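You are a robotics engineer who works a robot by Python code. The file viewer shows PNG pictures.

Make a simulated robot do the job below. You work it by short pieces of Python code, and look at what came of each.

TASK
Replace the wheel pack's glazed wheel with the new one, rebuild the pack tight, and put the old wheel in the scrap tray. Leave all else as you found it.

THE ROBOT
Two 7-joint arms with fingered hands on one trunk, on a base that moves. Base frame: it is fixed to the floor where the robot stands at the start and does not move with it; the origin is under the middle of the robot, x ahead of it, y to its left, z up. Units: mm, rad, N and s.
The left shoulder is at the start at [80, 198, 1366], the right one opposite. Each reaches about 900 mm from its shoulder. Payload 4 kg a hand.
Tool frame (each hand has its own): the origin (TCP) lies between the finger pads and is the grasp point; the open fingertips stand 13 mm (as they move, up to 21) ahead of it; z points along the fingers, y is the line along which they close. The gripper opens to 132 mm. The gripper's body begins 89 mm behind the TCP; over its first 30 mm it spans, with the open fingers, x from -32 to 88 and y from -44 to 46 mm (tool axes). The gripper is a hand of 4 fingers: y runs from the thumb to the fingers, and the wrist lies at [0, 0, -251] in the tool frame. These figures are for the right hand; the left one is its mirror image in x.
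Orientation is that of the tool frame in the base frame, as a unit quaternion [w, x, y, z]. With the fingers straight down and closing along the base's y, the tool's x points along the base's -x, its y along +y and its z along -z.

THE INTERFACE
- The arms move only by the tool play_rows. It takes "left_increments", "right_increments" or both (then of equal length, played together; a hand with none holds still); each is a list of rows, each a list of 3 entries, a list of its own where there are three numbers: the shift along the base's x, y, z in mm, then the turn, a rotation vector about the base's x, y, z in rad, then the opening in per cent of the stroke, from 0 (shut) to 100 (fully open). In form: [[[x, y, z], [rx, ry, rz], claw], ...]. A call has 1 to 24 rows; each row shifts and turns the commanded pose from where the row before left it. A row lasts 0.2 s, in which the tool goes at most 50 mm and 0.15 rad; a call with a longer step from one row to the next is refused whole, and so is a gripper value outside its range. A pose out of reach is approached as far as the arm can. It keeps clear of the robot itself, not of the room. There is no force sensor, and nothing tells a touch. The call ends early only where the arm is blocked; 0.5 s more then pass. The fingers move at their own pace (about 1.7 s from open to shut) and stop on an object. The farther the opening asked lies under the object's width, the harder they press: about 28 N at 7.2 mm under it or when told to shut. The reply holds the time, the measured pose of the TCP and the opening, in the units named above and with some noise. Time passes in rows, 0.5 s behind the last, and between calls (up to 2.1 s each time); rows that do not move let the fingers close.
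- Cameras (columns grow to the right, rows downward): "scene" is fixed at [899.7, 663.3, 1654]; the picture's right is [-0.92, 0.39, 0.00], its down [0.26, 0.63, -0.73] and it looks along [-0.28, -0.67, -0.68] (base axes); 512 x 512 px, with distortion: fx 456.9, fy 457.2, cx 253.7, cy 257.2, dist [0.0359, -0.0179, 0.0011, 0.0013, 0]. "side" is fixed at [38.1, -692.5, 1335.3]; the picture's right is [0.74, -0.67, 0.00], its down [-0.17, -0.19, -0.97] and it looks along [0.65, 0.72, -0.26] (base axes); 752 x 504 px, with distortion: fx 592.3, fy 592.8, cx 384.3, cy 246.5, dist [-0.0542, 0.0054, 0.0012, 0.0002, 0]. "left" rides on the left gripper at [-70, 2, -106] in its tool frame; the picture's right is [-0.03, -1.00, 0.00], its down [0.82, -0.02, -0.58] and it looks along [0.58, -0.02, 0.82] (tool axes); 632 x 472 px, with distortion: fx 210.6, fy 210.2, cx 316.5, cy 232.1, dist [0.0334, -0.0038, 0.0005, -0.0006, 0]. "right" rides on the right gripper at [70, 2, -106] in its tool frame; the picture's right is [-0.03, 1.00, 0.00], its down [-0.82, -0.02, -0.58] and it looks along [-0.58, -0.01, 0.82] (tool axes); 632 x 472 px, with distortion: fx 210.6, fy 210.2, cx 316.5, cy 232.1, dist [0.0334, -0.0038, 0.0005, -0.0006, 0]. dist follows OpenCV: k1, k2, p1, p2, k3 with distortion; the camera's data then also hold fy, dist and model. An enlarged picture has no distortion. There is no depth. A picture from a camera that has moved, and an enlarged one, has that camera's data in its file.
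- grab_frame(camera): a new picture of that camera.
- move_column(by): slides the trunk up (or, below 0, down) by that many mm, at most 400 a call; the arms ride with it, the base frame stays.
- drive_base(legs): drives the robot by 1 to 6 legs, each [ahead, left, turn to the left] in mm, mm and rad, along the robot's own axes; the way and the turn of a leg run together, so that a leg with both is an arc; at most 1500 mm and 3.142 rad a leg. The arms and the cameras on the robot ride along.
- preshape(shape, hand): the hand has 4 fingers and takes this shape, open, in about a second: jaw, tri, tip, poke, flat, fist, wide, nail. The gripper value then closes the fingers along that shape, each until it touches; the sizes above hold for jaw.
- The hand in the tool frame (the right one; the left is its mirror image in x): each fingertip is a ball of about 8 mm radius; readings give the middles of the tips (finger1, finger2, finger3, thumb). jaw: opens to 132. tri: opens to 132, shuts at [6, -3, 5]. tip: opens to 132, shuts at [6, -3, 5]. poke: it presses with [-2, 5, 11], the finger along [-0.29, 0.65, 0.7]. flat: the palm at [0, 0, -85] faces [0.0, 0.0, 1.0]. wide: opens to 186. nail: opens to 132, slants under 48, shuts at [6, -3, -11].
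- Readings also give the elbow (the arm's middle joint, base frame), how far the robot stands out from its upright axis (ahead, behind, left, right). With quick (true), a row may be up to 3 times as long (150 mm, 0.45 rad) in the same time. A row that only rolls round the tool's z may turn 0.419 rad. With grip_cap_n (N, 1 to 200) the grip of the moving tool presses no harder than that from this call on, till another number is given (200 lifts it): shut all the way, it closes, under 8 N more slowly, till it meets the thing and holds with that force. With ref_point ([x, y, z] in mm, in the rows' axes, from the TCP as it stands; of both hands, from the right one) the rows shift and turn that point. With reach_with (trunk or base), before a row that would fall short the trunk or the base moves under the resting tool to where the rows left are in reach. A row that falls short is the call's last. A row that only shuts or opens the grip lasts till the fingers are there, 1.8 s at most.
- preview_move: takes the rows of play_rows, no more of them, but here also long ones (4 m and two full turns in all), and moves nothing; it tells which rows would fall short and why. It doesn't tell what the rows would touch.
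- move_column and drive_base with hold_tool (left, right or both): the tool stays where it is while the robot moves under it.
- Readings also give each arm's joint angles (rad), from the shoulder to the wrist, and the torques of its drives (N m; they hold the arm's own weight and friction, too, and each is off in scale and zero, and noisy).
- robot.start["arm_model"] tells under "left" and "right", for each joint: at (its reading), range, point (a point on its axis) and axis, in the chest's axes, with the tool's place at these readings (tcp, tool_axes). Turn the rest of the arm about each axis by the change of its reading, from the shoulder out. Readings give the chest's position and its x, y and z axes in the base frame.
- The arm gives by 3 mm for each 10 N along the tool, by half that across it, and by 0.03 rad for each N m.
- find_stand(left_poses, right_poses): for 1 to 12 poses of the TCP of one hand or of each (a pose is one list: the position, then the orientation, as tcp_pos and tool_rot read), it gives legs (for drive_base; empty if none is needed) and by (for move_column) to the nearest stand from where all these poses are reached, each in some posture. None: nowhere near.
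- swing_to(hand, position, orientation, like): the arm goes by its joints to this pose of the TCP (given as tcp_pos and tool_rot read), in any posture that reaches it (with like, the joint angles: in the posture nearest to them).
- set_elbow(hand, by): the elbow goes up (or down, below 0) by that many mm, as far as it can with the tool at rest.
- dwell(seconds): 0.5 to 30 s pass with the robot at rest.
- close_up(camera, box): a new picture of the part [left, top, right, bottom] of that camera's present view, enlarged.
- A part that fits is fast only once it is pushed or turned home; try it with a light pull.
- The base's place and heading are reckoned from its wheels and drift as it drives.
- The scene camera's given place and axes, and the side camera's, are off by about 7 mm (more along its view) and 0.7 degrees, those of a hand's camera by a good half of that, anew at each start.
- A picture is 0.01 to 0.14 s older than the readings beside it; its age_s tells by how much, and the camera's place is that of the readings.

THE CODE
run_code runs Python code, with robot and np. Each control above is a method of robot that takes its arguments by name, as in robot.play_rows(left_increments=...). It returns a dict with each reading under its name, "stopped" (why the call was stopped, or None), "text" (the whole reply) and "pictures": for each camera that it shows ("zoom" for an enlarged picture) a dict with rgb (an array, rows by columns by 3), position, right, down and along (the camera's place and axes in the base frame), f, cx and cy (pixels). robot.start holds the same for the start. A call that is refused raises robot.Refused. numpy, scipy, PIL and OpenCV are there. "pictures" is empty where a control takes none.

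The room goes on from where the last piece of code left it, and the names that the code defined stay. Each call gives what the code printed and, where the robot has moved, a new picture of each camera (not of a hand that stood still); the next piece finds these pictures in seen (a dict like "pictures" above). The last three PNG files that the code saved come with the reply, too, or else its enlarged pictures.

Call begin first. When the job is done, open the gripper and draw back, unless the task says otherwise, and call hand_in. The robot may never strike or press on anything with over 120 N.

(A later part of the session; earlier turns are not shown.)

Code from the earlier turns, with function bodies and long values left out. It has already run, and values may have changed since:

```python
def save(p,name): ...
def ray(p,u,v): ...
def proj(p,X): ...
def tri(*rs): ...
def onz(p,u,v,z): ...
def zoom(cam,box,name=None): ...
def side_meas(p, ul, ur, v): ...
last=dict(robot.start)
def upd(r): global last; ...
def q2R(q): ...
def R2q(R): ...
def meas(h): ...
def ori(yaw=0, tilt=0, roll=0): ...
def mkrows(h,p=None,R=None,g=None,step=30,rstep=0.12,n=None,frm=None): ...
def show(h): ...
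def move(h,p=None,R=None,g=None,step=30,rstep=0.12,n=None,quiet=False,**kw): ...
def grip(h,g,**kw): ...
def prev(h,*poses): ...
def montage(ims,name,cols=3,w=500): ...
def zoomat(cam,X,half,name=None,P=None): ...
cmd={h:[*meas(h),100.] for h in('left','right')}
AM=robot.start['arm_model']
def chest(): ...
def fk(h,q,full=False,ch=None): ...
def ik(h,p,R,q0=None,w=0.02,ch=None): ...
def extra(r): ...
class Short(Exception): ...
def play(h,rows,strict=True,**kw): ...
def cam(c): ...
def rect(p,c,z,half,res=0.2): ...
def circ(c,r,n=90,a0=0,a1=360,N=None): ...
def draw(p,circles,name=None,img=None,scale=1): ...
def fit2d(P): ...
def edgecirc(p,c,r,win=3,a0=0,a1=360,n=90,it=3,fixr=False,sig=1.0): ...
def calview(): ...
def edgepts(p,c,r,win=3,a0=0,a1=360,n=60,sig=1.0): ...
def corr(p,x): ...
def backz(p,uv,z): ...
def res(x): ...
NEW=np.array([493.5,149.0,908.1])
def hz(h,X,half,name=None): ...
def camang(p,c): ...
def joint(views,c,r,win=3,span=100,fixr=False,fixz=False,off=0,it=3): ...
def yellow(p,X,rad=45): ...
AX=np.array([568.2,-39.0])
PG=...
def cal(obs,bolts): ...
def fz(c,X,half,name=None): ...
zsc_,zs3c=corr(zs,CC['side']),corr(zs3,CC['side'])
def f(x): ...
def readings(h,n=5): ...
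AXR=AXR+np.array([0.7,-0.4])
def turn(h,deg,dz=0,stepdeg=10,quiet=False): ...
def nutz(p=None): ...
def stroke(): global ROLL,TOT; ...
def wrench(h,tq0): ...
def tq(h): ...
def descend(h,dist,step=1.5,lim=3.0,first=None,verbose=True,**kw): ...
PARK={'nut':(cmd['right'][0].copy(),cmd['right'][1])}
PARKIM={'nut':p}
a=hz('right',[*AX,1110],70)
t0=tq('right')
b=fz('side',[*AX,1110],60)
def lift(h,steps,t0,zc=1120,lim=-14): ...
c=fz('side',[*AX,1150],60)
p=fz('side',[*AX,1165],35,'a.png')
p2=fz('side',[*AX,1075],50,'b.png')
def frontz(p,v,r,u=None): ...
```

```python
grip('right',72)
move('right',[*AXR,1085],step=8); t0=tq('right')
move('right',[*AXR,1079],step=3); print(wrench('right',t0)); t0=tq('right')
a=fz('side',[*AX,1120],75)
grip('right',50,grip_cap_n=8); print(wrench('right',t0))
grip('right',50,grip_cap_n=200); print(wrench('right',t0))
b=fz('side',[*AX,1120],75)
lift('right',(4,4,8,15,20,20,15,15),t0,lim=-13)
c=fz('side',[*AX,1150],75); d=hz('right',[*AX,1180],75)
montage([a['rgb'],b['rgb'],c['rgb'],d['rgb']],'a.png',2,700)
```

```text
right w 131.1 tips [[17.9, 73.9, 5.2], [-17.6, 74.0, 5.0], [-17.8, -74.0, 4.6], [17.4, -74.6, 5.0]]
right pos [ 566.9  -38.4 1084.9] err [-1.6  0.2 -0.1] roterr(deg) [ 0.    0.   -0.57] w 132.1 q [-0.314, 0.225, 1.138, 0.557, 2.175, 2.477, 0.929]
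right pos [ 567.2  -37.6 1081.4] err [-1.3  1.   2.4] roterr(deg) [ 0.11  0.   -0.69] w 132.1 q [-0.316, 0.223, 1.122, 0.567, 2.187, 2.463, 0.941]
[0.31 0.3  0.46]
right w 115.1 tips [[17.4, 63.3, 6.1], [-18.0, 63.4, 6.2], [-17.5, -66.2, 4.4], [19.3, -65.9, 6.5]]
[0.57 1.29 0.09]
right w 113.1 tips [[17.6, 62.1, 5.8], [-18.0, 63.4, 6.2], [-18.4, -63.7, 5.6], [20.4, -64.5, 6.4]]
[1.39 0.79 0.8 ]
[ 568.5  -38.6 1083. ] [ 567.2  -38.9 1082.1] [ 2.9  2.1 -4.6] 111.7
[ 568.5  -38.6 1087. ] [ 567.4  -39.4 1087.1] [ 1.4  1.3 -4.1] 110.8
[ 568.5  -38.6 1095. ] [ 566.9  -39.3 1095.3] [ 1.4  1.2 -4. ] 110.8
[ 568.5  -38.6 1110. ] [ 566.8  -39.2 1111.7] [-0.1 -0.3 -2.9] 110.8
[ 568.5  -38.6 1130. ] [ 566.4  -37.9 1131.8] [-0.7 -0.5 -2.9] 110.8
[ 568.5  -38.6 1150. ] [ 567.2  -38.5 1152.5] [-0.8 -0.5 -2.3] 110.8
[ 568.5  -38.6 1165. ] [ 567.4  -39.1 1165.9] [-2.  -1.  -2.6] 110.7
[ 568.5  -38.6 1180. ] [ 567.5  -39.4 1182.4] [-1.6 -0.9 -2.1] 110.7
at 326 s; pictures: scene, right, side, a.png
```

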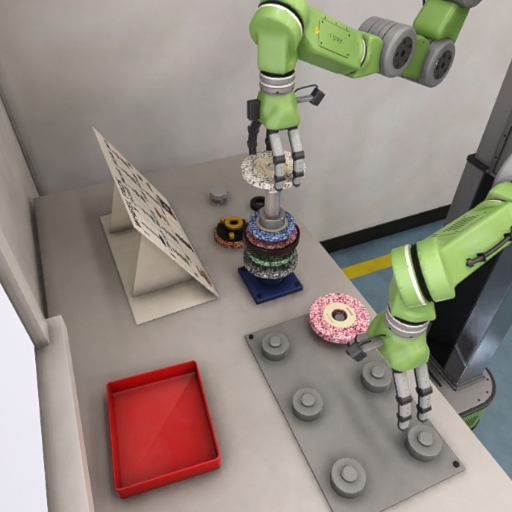

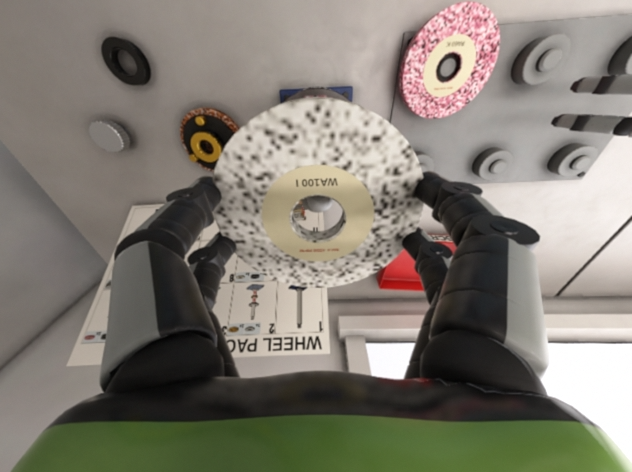

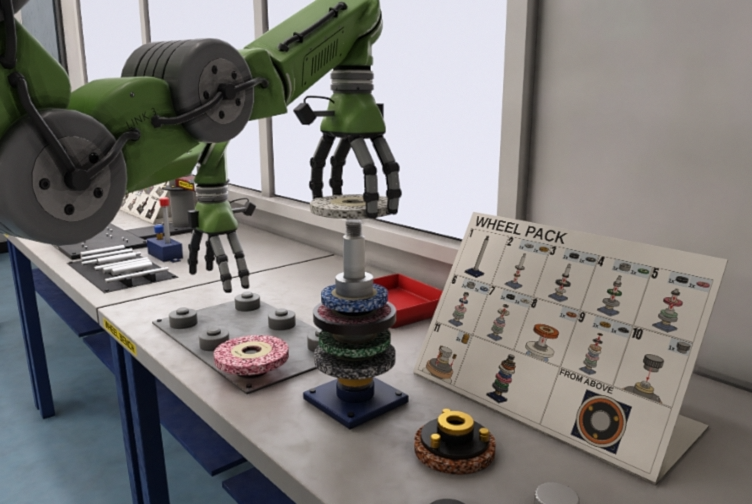

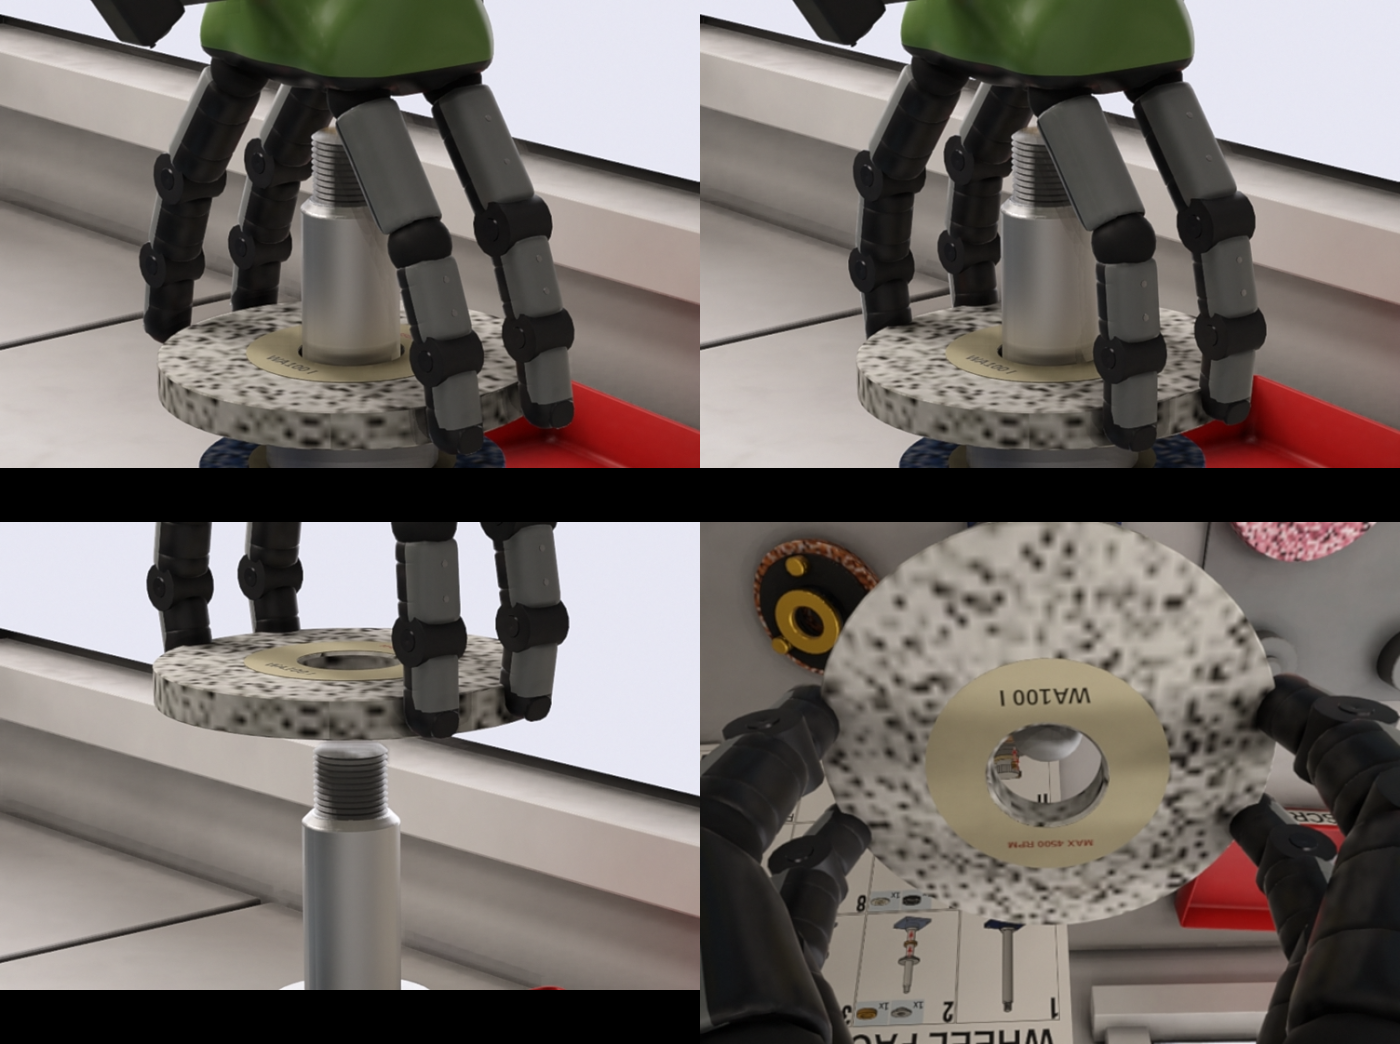

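```python
move('right',cmd['right'][0]+[0,0,8],step=6)
move('right',[585,-220,1186],step=20)
move('right',[560,-290,1100],step=25); move('right',[470,-325,1000],step=25); move('right',[469,-323.5,903],step=15)
ok=descend('right',22,1.5,3.0,first=7); print(ok)
a=hz('right',[468,-325,890],75,'a.png')
```

```text
right pos [ 566.5  -37.5 1189.5] err [-2.   1.1  1.5] roterr(deg) [ 0.11  0.   -0.57] w 110.7 q [-0.316, 0.363, 1.396, 0.269, 1.965, 2.731, 0.719]
right pos [ 583.7 -219.3 1186.1] err [-1.3  0.7  0.1] roterr(deg) [ 0.11  0.   -0.69] w 110.8 q [0.045, 0.314, 1.478, 0.216, 2.007, 2.684, 0.4]
right pos [ 559.2 -290.3 1100.8] err [-0.8 -0.3  0.8] roterr(deg) [ 0.11  0.   -0.57] w 110.7 q [0.194, 0.087, 1.374, 0.468, 2.162, 2.498, 0.405]
right pos [ 466.8 -323.9 1001.8] err [-3.2  1.1  1.8] roterr(deg) [ 0.    0.   -0.57] w 110.7 q [0.319, -0.368, 1.365, 0.824, 2.307, 2.295, 0.424]
right pos [ 468.  -324.1  904. ] err [-1.  -0.6  1. ] roterr(deg) [ 0.    0.   -0.57] w 110.7 q [0.318, -0.283, 1.072, 0.826, 2.496, 1.974, 0.614]
z 894.5 err [-3.2  0.6  0.9] F [ 0.1 -0.1 -0.1]
z 893.0 err [-1.2  0.5  1.6] F [-0.  -0.1  0. ]
z 891.5 err [-1.6  0.5  1. ] F [0.1 0.  0. ]
z 890.0 err [-2.6  0.2  1.5] F [-0.8  0.1  0.4]
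z 888.5 err [-1.5  0.   2.5] F [-0.5 -0.7  2.3]
z 887.0 err [-1.5  0.1  3.9] F [-0.4 -1.2  4.3]
True
at 341 s; pictures: scene, right, side, a.png
```

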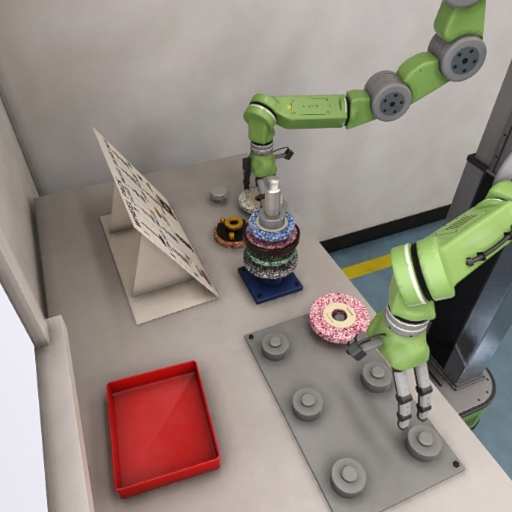

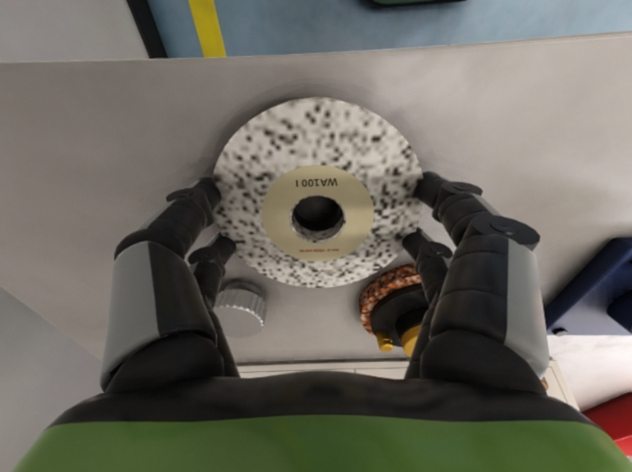

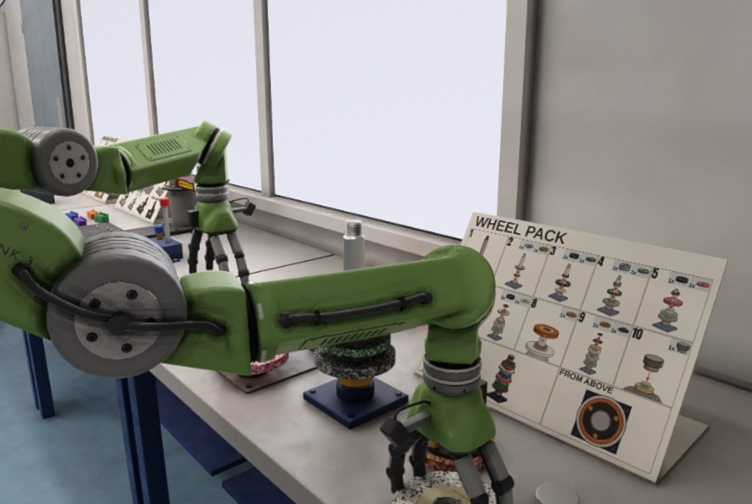

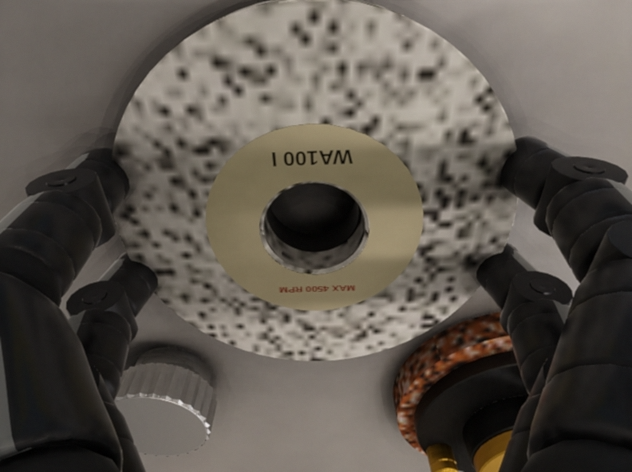

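```python
move('right',cmd['right'][0]+[0,0,0.8],quiet=True)
PARK['white']=(cmd['right'][0].copy(),cmd['right'][1])
grip('right',72)
move('right',cmd['right'][0]+[0,0,60],step=12)
PARKIM['white']=hz('right',[468,-325,890],75)
print(edgecirc(PARKIM['white'],[467,-324,891],34,4))
move('right',[480,-310,1010]); move('right',[570,-260,1110])
upd(robot.preshape(shape='jaw',hand='right')); grip('right',52)
move('right',[585,-220,1195]); move('right',[*AXR,1195]); move('right',[*AXR,1082],step=15)
ok=descend('right',15,1.5,2.5,first=4.5); print('touch',ok)
a=fz('side',[*AX,1110],75,'a.png'); b=fz('scene',[*AX,1110],80,'b.png')
```

```text
right w 132.0 tips [[18.7, 73.9, 4.4], [-18.1, 75.2, 5.0], [-18.1, -75.0, 4.7], [18.0, -75.5, 5.2]]
right pos [ 466.8 -323.4  949. ] err [-2.2  0.1  1.2] roterr(deg) [ 0.    0.   -0.57] w 132.8 q [0.318, -0.33, 1.19, 0.874, 2.396, 2.152, 0.517]
(array([ 466.55, -323.81,  891.  ]), np.float64(33.47827450483424), 0.17986007302960516)
right pos [ 478.1 -309.3 1011.2] err [-1.9  0.7  1.2] roterr(deg) [ 0.    0.   -0.57] w 132.8 q [0.276, -0.328, 1.351, 0.836, 2.262, 2.358, 0.424]
right pos [ 568.5 -259.3 1111.8] err [-1.5  0.7  1.8] roterr(deg) [-0.    0.11 -0.57] w 132.8 q [0.127, 0.136, 1.333, 0.496, 2.098, 2.578, 0.407]
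right w 67.5 tips [[18.0, 41.3, 4.9], [-18.1, 41.2, 4.9], [-18.7, -42.0, 5.2], [17.6, -41.8, 5.1]]
right pos [ 582.2 -218.9 1196.2] err [-2.8  1.1  1.2] roterr(deg) [ 0.11  0.   -0.57] w 67.7 q [0.044, 0.34, 1.466, 0.234, 1.934, 2.77, 0.328]
right pos [ 567.6  -38.3 1195.7] err [-0.9  0.3  0.7] roterr(deg) [ 0.    0.   -0.57] w 67.7 q [-0.316, 0.38, 1.361, 0.314, 1.88, 2.826, 0.635]
right pos [ 568.4  -39.3 1083.2] err [-0.1 -0.7  1.2] roterr(deg) [ 0.11  0.   -0.57] w 67.7 q [-0.314, 0.222, 1.157, 0.517, 2.213, 2.428, 0.965]
z 1076.0 err [-1.8 -0.2 -1. ] F [-0.6 -0.4  0.2]
z 1074.5 err [-2.1 -0.9  1.3] F [-1.  -0.5  0.1]
z 1073.0 err [-1.9  0.4  1.5] F [-0.9 -0.6  0.2]
z 1071.5 err [-3.4  0.4  0.9] F [-0.  -0.1 -0.1]
z 1070.0 err [-2.5 -0.8  1.6] F [-1.1 -0.8 -0. ]
z 1068.5 err [-1.7  0.   2.7] F [-1.3 -0.5  1. ]
z 1067.0 err [-1.4 -0.1  0. ] F [-0.7 -0.2  0.1]
touch False
at 360 s; pictures: scene, right, side, a.png, b.png
```

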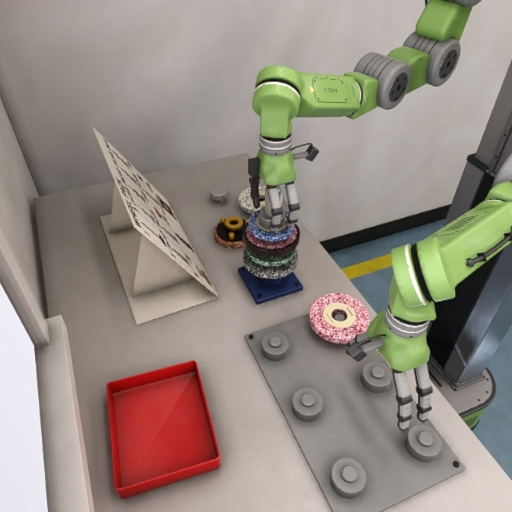

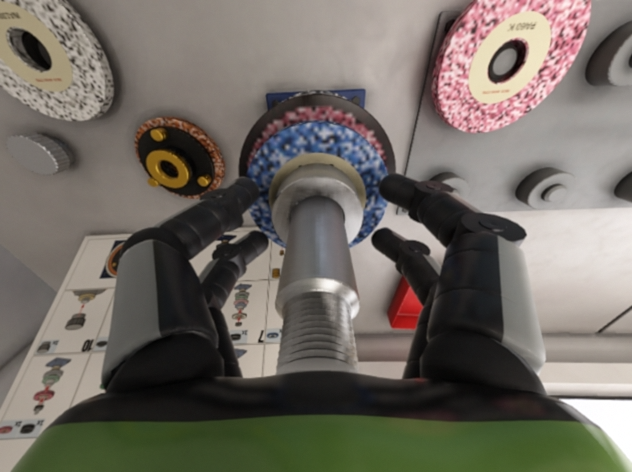

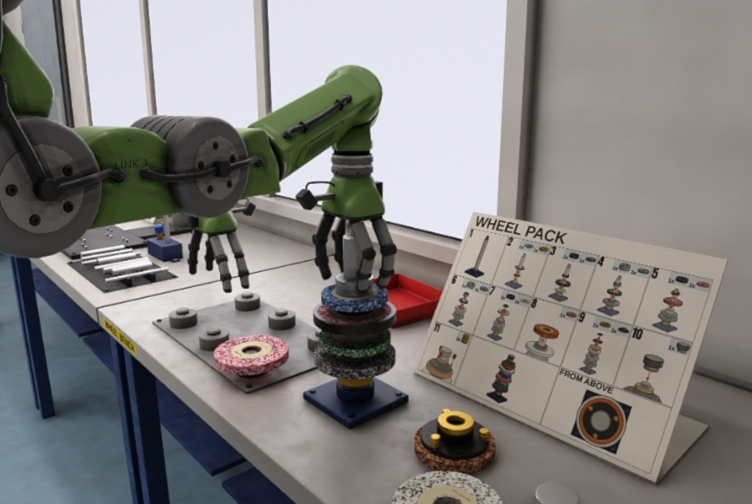

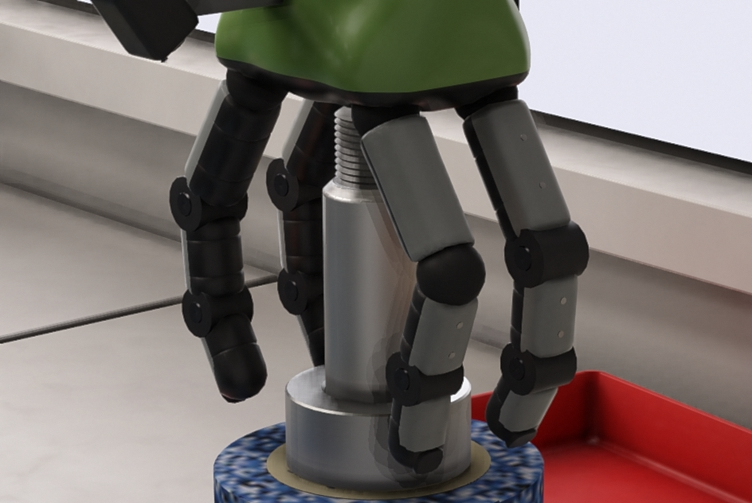

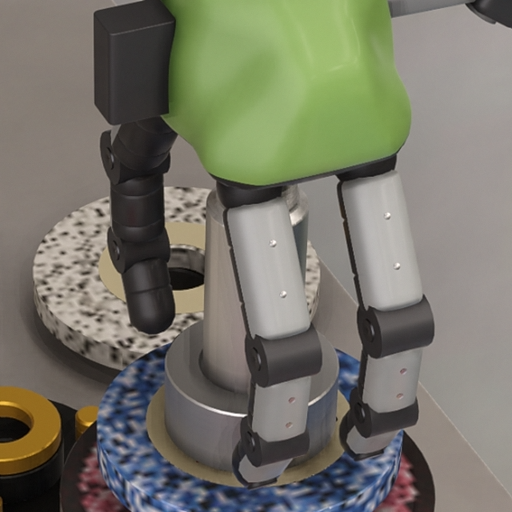

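```python
t0=tq('right')
grip('right',15,grip_cap_n=8); print(wrench('right',t0))
grip('right',15,grip_cap_n=24); print(wrench('right',t0))
ok=lift('right',(4,4,10,20,25,25,20,15),t0,lim=-12)
a=fz('side',[*AX,1160],45,'a.png')
```

```text
right w 39.8 tips [[17.8, 26.9, 4.5], [-17.8, 27.9, 5.3], [-17.6, -28.9, 4.9], [19.3, -28.0, 5.1]]
[ 0.85 -0.78 -0.4 ]
right w 39.2 tips [[18.8, 25.5, 3.6], [-18.0, 26.3, 5.2], [-17.6, -27.8, 5.1], [19.4, -25.8, 5.1]]
[ 1.23 -0.49 -3.17]
[ 568.5  -38.6 1071. ] [ 567.   -38.3 1072.7] [ 0.5 -1.  -3. ] 39.2
[ 568.5  -38.6 1075. ] [ 567.   -39.6 1076.5] [ 0.3 -1.9 -2.8] 38.8
[ 568.5  -38.6 1085. ] [ 566.1  -37.9 1085.9] [-0.6 -1.5 -3.4] 38.8
[ 568.5  -38.6 1105. ] [ 566.4  -39.5 1106.5] [-0.4 -1.5 -3.2] 38.8
[ 568.5  -38.6 1130. ] [ 567.8  -38.2 1130.2] [-0.9 -1.6 -2.8] 38.8
[ 568.5  -38.6 1155. ] [ 566.9  -37.  1156.3] [ 0.1 -0.4 -2.4] 38.7
[ 568.5  -38.6 1175. ] [ 566.9  -37.8 1176.3] [-0.5 -0.5 -2.4] 38.7
[ 568.5  -38.6 1190. ] [ 566.5  -38.  1191.3] [-0.7 -0.3 -2.4] 38.7
at 373 s; pictures: scene, right, side, a.png
```

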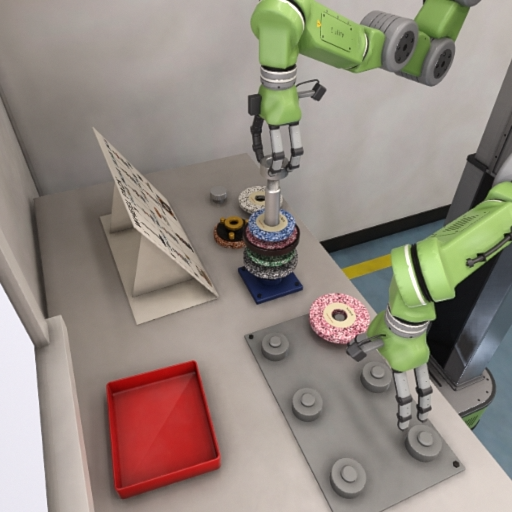

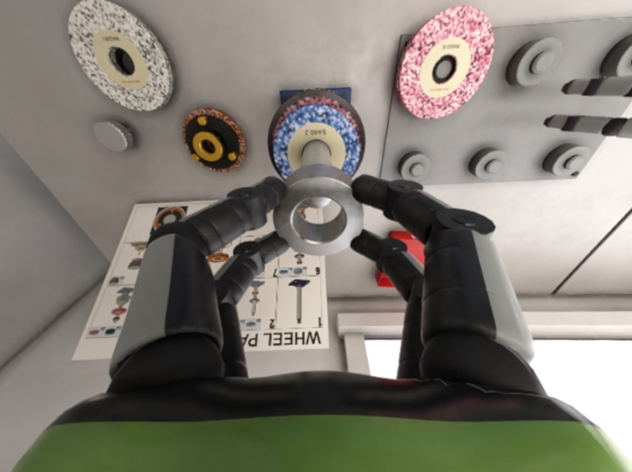

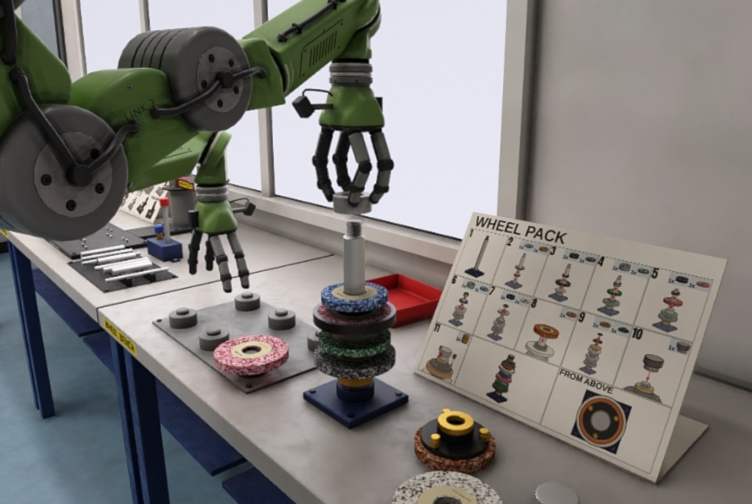

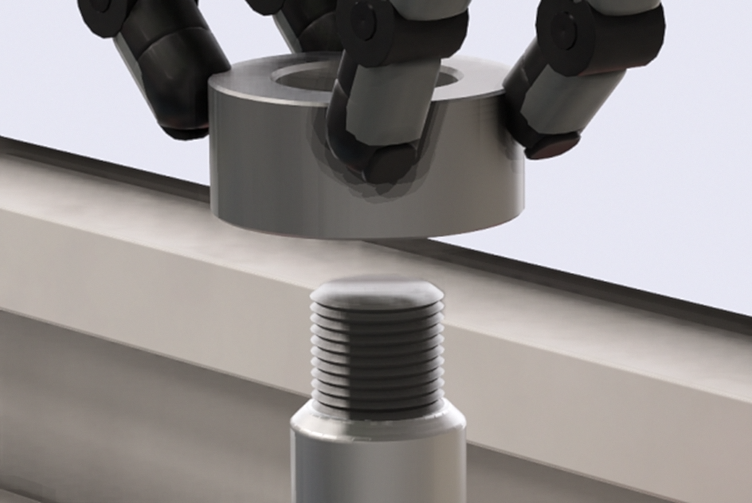

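```python
move('right',cmd['right'][0]+[0,0,6],step=6)
move('right',[585,-200,1194],step=20)
move('right',[560,-220,1100],step=25); move('right',[470,-190,1000],step=25); move('right',[465,-185,900],step=15)
ok=descend('right',22,1.5,3.0,first=7); print(ok)
if ok:
    move('right',cmd['right'][0]+[0,0,1.0],quiet=True)
    PARK['G2']=(cmd['right'][0].copy(),cmd['right'][1])
    grip('right',52)
    move('right',cmd['right'][0]+[0,0,60],step=12)
    PARKIM['G2']=hz('right',[463,-185,886],50,'a.png')
    print(edgecirc(PARKIM['G2'],[463,-185,886.5],27.5,3,-90,90))
```

```text
right pos [ 566.4  -37.6 1197.8] err [-2.1  1.   1.8] roterr(deg) [ 0.    0.   -0.57] w 38.7 q [-0.316, 0.382, 1.431, 0.209, 1.976, 2.719, 0.73]
right pos [ 582.3 -198.9 1194.6] err [-2.7  1.1  0.6] roterr(deg) [ 0.11  0.   -0.57] w 38.6 q [0.003, 0.333, 1.511, 0.164, 2.011, 2.681, 0.447]
right pos [ 558.2 -218.3 1100.6] err [-1.8  1.7  0.6] roterr(deg) [ 0.11  0.   -0.57] w 38.6 q [0.049, 0.028, 1.429, 0.478, 2.154, 2.508, 0.543]
right pos [ 467.1 -188.5 1002. ] err [-2.9  1.5  2. ] roterr(deg) [ 0.11  0.   -0.57] w 39.0 q [-0.021, -0.466, 1.389, 0.918, 2.283, 2.33, 0.74]
right pos [ 462.  -184.3  900.4] err [-3.   0.7  0.4] roterr(deg) [ 0.11  0.   -0.57] w 38.8 q [-0.033, -0.375, 1.068, 0.951, 2.475, 2.012, 0.946]
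z 891.5 err [-2.5  0.1  0. ] F [ 1.1  0.3 -1.3]
z 890.0 err [-2.7  1.2  0.1] F [ 1.1  0.5 -1.5]
z 888.5 err [-2.9 -0.   1. ] F [ 0.7  0.2 -1. ]
z 887.0 err [-2.5  1.5  0.4] F [ 0.5  0.1 -0.7]
z 885.5 err [-2.8  1.2  1.4] F [ 0.5  0.  -0.6]
z 884.0 err [-3.   1.4  1.6] F [-0.7 -0.5  1.5]
z 882.5 err [-2.5  1.6  3. ] F [1.1 0.1 2.8]
z 881.0 err [-1.8  0.8  3.6] F [-0.  -0.1  7.7]
True
right w 69.0 tips [[18.1, 42.7, 4.6], [-18.4, 42.6, 5.6], [-17.8, -42.9, 4.4], [17.7, -43.0, 4.6]]
right pos [ 462.2 -183.7  942.7] err [-2.8  1.3  0.7] roterr(deg) [ 0.    0.   -0.57] w 68.5 q [-0.035, -0.419, 1.176, 0.983, 2.391, 2.159, 0.864]
(array([ 462.94, -183.49,  886.5 ]), np.float64(27.644730188070195), 0.09460994294813219)
at 392 s; pictures: scene, right, side, a.png
```

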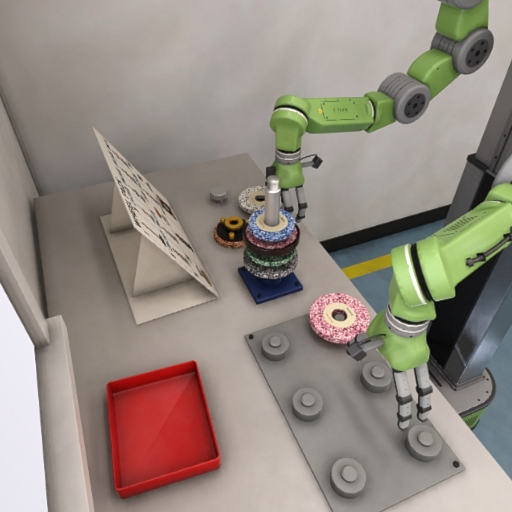

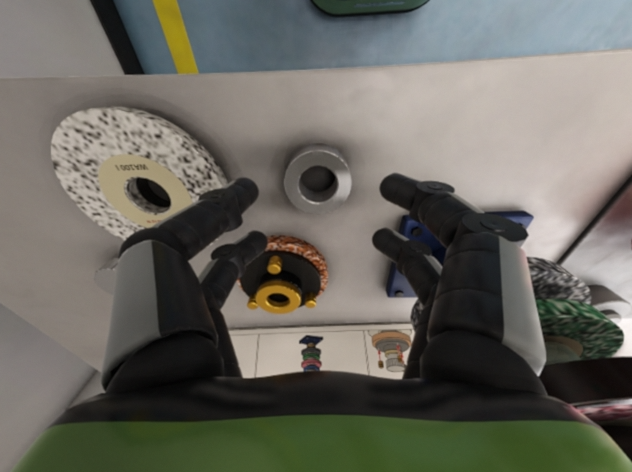

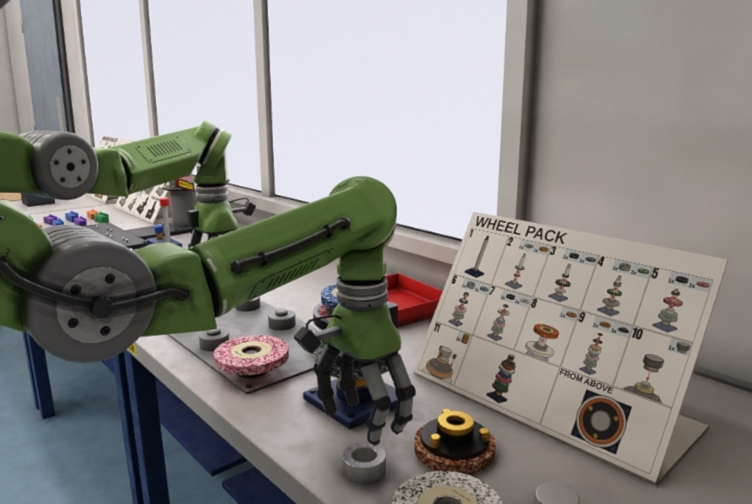

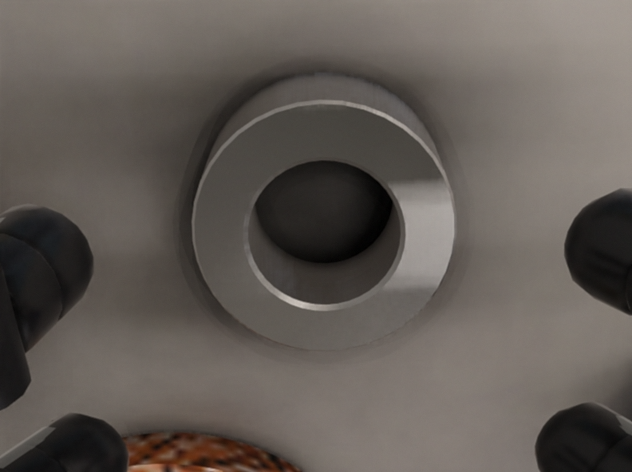

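```python
move('right',[470,-200,1000]); move('right',[570,-270,1110],g=100); move('right',[600,-310,1200]); move('right',[600,-310,1200],ori(0,0,90))
PIN=np.array([18,0,5.])
def tp(c,R): return np.array(c,float)-R.apply(PIN)
rng=np.random.default_rng(0)
lim=np.array(AM['left']['range'])
def multi(p,R,ch,n=10):
    out=[]
    for i in range(n):
        q0=np.array([0,rng.uniform(-.8,.5),rng.uniform(.3,1.4),rng.uniform(.4,1.8),rng.uniform(-2.8,2.8),rng.uniform(-2.5,2.5),rng.uniform(-2.8,2.8)])
        q,e1,e2=ik('left',p,R,q0,0.005,ch)
        if e1<1 and e2<.5: out.append(q)
    return out
c,C=chest(); print(c,last['left_joint angles'])
for tl in (50,65):
  for nm,pt in (('N',[493.5,149,900]),('pack lo',[*AX,1008]),('pack hi',[*AX,1175])):
    R=ori(0,tl); print(tl,nm)
    for q in multi(tp(pt,R),R,(c,C),8): print('   ',q)
```

```text
right pos [ 468.2 -197.1  999.4] err [-1.8  2.9 -0.6] roterr(deg) [ 0.11 -0.11 -0.57] w 68.5 q [0.005, -0.449, 1.349, 0.941, 2.285, 2.328, 0.717]
right pos [ 569.5 -269.8 1112.3] err [-0.5  0.2  2.3] roterr(deg) [ 0.34  0.11 -0.57] w 131.3 q [0.148, 0.145, 1.346, 0.459, 2.124, 2.548, 0.412]
right pos [ 598.6 -311.7 1200.8] err [-1.4 -1.7  0.8] roterr(deg) [ 0.34  0.   -0.57] w 131.3 q [0.218, 0.506, 1.319, 0.178, 2.019, 2.674, 0.237]
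right pos [ 599.2 -310.6 1199.9] err [-0.8 -0.6 -0.1] roterr(deg) [ 0.16  0.16 -0.32] w 131.3 q [0.216, 0.55, 1.349, 0.106, 2.021, 2.672, -1.335]
[   4.2   -0.8 1413.5] [0.319, -0.002, 1.255, 0.456, 2.419, 2.105, -2.606]
50 N
    [-0.21 -1.13  1.56  0.83 -0.26 -0.5   2.19]
    [-0.21 -0.68  0.65  1.6   2.68  0.85 -1.48]
    [-0.21 -1.13  1.56  0.83 -0.26 -0.5   2.19]
    [-0.21 -0.65  0.6   1.64  2.68  0.86 -1.48]
    [-0.21 -0.92  1.11  1.25  2.68  0.69 -1.38]
    [-0.21 -0.6   0.5   1.7  -0.   -0.88  2.11]
50 pack lo
    [-0.67 -0.31  0.96  1.19 -0.17 -1.35  2.66]
    [-0.67 -0.55  1.64  0.48 -0.35 -1.08  2.75]
    [-0.67 -0.53  1.53  0.62 -0.31 -1.13  2.73]
    [-0.67 -0.22  0.77  1.34 -0.13 -1.41  2.66]
    [-0.67 -0.17  0.66  1.43 -0.12 -1.44  2.65]
50 pack hi
    [-0.67 -0.41  1.59  0.93  2.14  1.65 -1.5 ]
    [-0.67 -0.43  1.64  0.88 -0.02 -1.63  2.64]
    [-0.67 -0.43  1.64  0.88 -0.02 -1.63  2.64]
    [-0.67 -0.43  1.64  0.88 -0.02 -1.63  2.64]
    [-0.67  0.09  0.65  1.69  1.96  2.04 -1.84]
65 N
    [-0.25 -1.13  1.46  0.77  1.41  0.26  0.14]
    [-0.25 -1.13  1.46  0.77  1.41  0.26  0.14]
    [-0.25 -1.13  1.46  0.77 -1.6  -0.26 -2.87]
    [-0.25 -0.82  0.75  1.41 -0.72 -0.37  2.56]
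    [-0.25 -0.7   0.52  1.57  2.33  0.41 -0.89]
    [-0.25 -0.72  0.58  1.54  2.31  0.4  -0.87]
    [-0.25 -0.63  0.4   1.66 -0.56 -0.43  2.43]
65 pack lo
    [-0.74 -0.04  0.16  1.73 -0.47 -1.19  2.76]
    [-0.74 -0.36  0.8   1.29 -0.57 -1.09  2.84]
    [-0.73 -0.66  1.63  0.45  1.82  0.88 -0.48]
    [-0.73 -0.11  0.31  1.64  2.01  1.17 -1.01]
    [-0.73 -0.24  0.55  1.48  2.    1.14 -0.97]
    [-0.74 -0.24  0.55  1.48 -0.52 -1.14  2.8 ]
    [-0.74 -0.45  1.    1.13 -0.61 -1.05  2.88]
65 pack hi
    [-0.74 -0.64  1.6   1.02  2.03  1.3  -1.17]
    [-0.74 -0.66  1.64  0.99  2.03  1.29 -1.16]
    [-0.74 -0.15  0.74  1.7   1.99  1.59 -1.5 ]
    [-0.74 -0.05  0.57  1.81 -0.18 -1.64  2.58]
    [-0.74 -0.07  0.6   1.79 -0.18 -1.63  2.58]
at 399 s; pictures: scene, right, side
```

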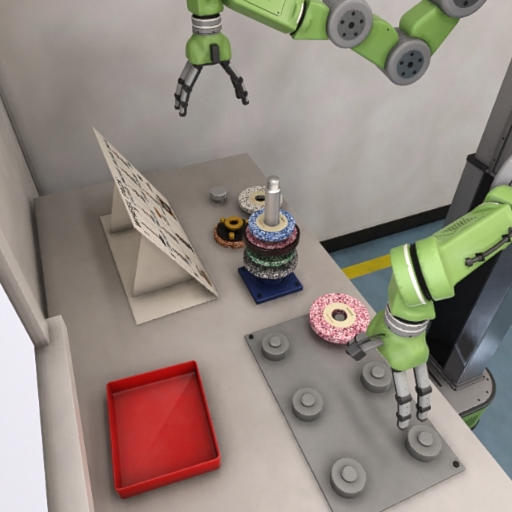

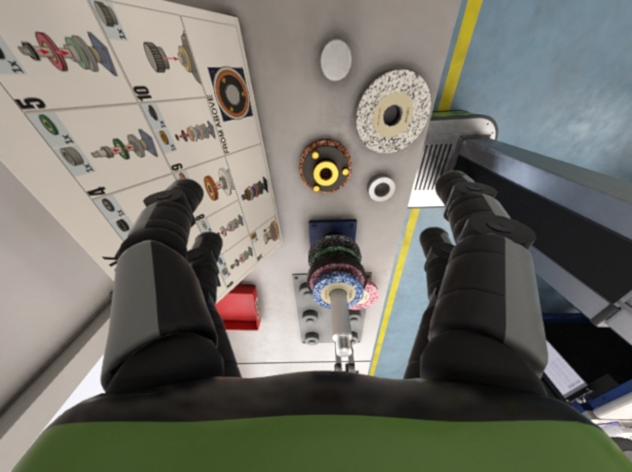

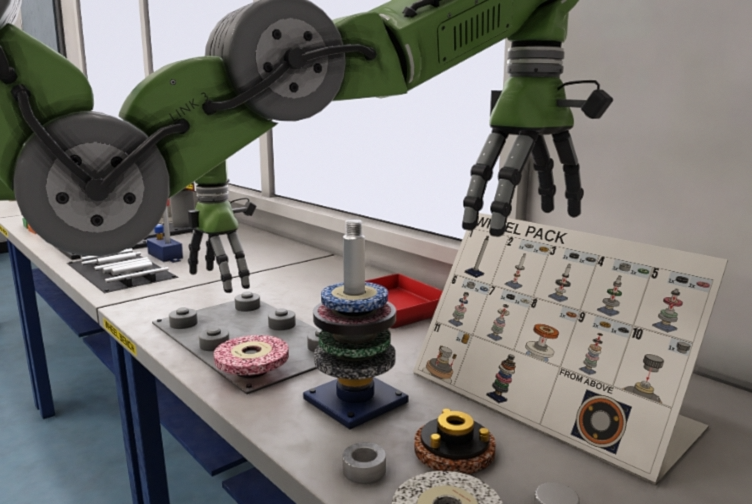

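```python
RT=ori(20,65); RT0=ori(0,65)
NC=np.array([493.5,149,900.])
poses=[([540,330,1020],ori(0)),(tp([540,250,1010],ori(20,35)),ori(20,35)),(tp([510,170,990],RT),RT),(tp(NC+[0,0,50],RT),RT),(tp(NC,RT),RT),(tp([500,149,1050],RT),RT),(tp([540,130,1180],RT0),RT0),(tp([*AX,1180],RT0),RT0),(tp([*AX,1005],RT0),RT0)]
print(prev('left',*poses))
print(prev('left',*poses[:3],(tp(PG['P1']+[0,0,80],RT),RT),(tp(PG['P1']+[0,0,8],RT),RT),(tp(PG['P1']+[0,0,80],RT),RT),(tp(PG['P3']+[0,0,80],RT),RT),(tp(PG['P3']+[0,0,6],RT),RT)))
print(prev('left',*poses[:3],(tp(PG['P2']+[0,0,80],RT),RT),(tp(PG['P2']+[0,0,6],RT),RT),(tp(PG['P4']+[0,0,80],RT),RT),(tp(PG['P4']+[0,0,6],RT),RT)))
```

```text
every row is in reach
left fingertips at the last pose, as now bent (base frame): [[581.0, 33.0, 1039.0], [566.0, 33.0, 1006.0], [566.0, -115.0, 1007.0], [581.0, -115.0, 1039.0]]
left hand would fall short: row 7, 8 (row 7: joint 3, 4, 5 at its end (1 is at the shoulder); short by 34.0 mm and 0.0 rad; another posture of the arm reaches the last pose; with reach_with the robot looks for a place from which the rows are in reach)
left fingertips at the last pose, as now bent (base frame): [[630.0, 505.0, 932.0], [615.0, 500.0, 899.0], [666.0, 360.0, 900.0], [680.0, 366.0, 932.0]]
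every row is in reach
left fingertips at the last pose, as now bent (base frame): [[480.0, 364.0, 932.0], [466.0, 359.0, 899.0], [516.0, 220.0, 900.0], [530.0, 225.0, 932.0]]
at 399 s; pictures: scene, side
```

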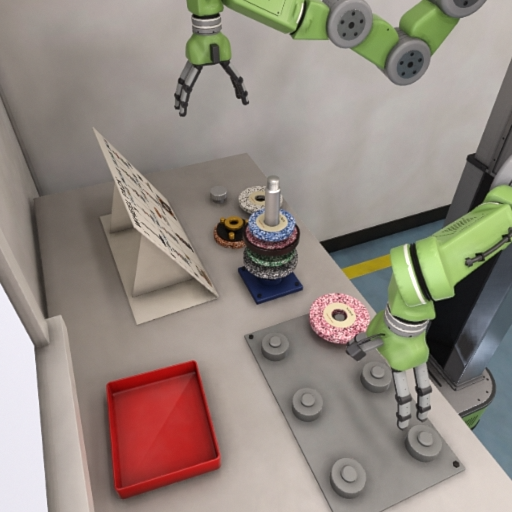

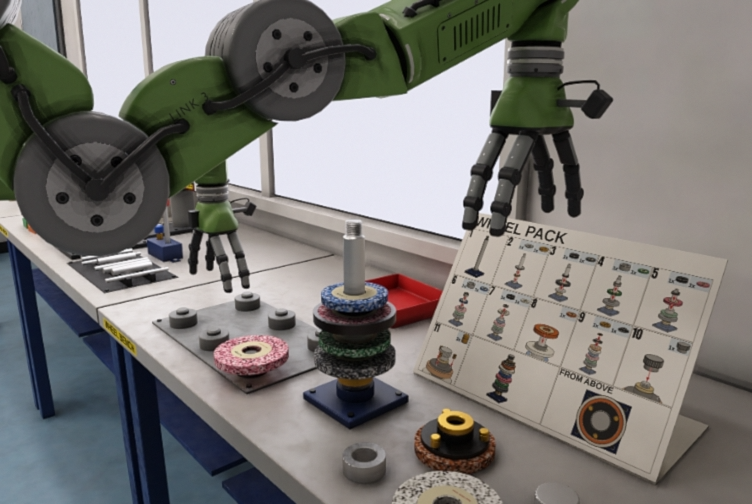

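```python
upd(robot.preshape(shape='wide',hand='left')); grip('left',77)
for p,R in poses[:4]: move('left',p,R)
a=hz('left',NEW,85); print(edgecirc(a,NEW,34,4))
move('left',tp(NC+[0,0,20],RT),RT,step=10)
b=hz('left',NEW,85); print(edgecirc(b,NEW,34,4))
c=fz('side',NC+[0,0,20],90); d=fz('scene',NC+[0,0,20],100)
montage([a['rgb'],b['rgb'],c['rgb'],d['rgb']],'a.png',2,700)
```

```text
left w 140.3 tips [[-18.4, 79.0, 1.5], [18.1, 79.4, 2.2], [17.9, -79.7, 1.8], [-17.7, -78.4, 2.7]]
left pos [ 536.9  327.5 1021.3] err [-3.1 -2.5  1.3] roterr(deg) [ 0.23 -0.23  0.23] w 141.2 q [0.279, -0.038, 1.374, 0.44, 2.36, 2.206, -2.625]
left pos [ 548.1  252.7 1026.2] err [-3.06 -1.36  1.78] roterr(deg) [-0.02 -0.11  0.03] w 141.2 q [0.016, -0.637, 1.278, 1.244, 2.491, 1.548, -1.695]
left pos [ 510.8  169.3 1010.2] err [-2.09 -1.75  1.77] roterr(deg) [-0.06 -0.23 -0.13] w 141.2 q [-0.459, -0.791, 0.885, 1.518, 1.878, 1.072, -0.714]
left pos [494.4 146.9 968.2] err [-1.99 -3.15 -0.23] roterr(deg) [ 0.05 -0.27 -0.05] w 141.2 q [-0.574, -0.737, 0.794, 1.449, 1.751, 1.124, -0.541]
(array([490.55, 148.69, 908.1 ]), np.float64(33.627957132299656), 0.07113045513785465)
left pos [494.7 147.  940.2] err [-1.69 -3.05  1.77] roterr(deg) [-0.01 -0.28  0.04] w 141.2 q [-0.572, -0.682, 0.73, 1.382, 1.716, 1.082, -0.445]
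(array([490.52, 150.  , 908.1 ]), np.float64(33.66574349170715), 0.09606283112576719)
at 407 s; pictures: scene, left, side, a.png
```

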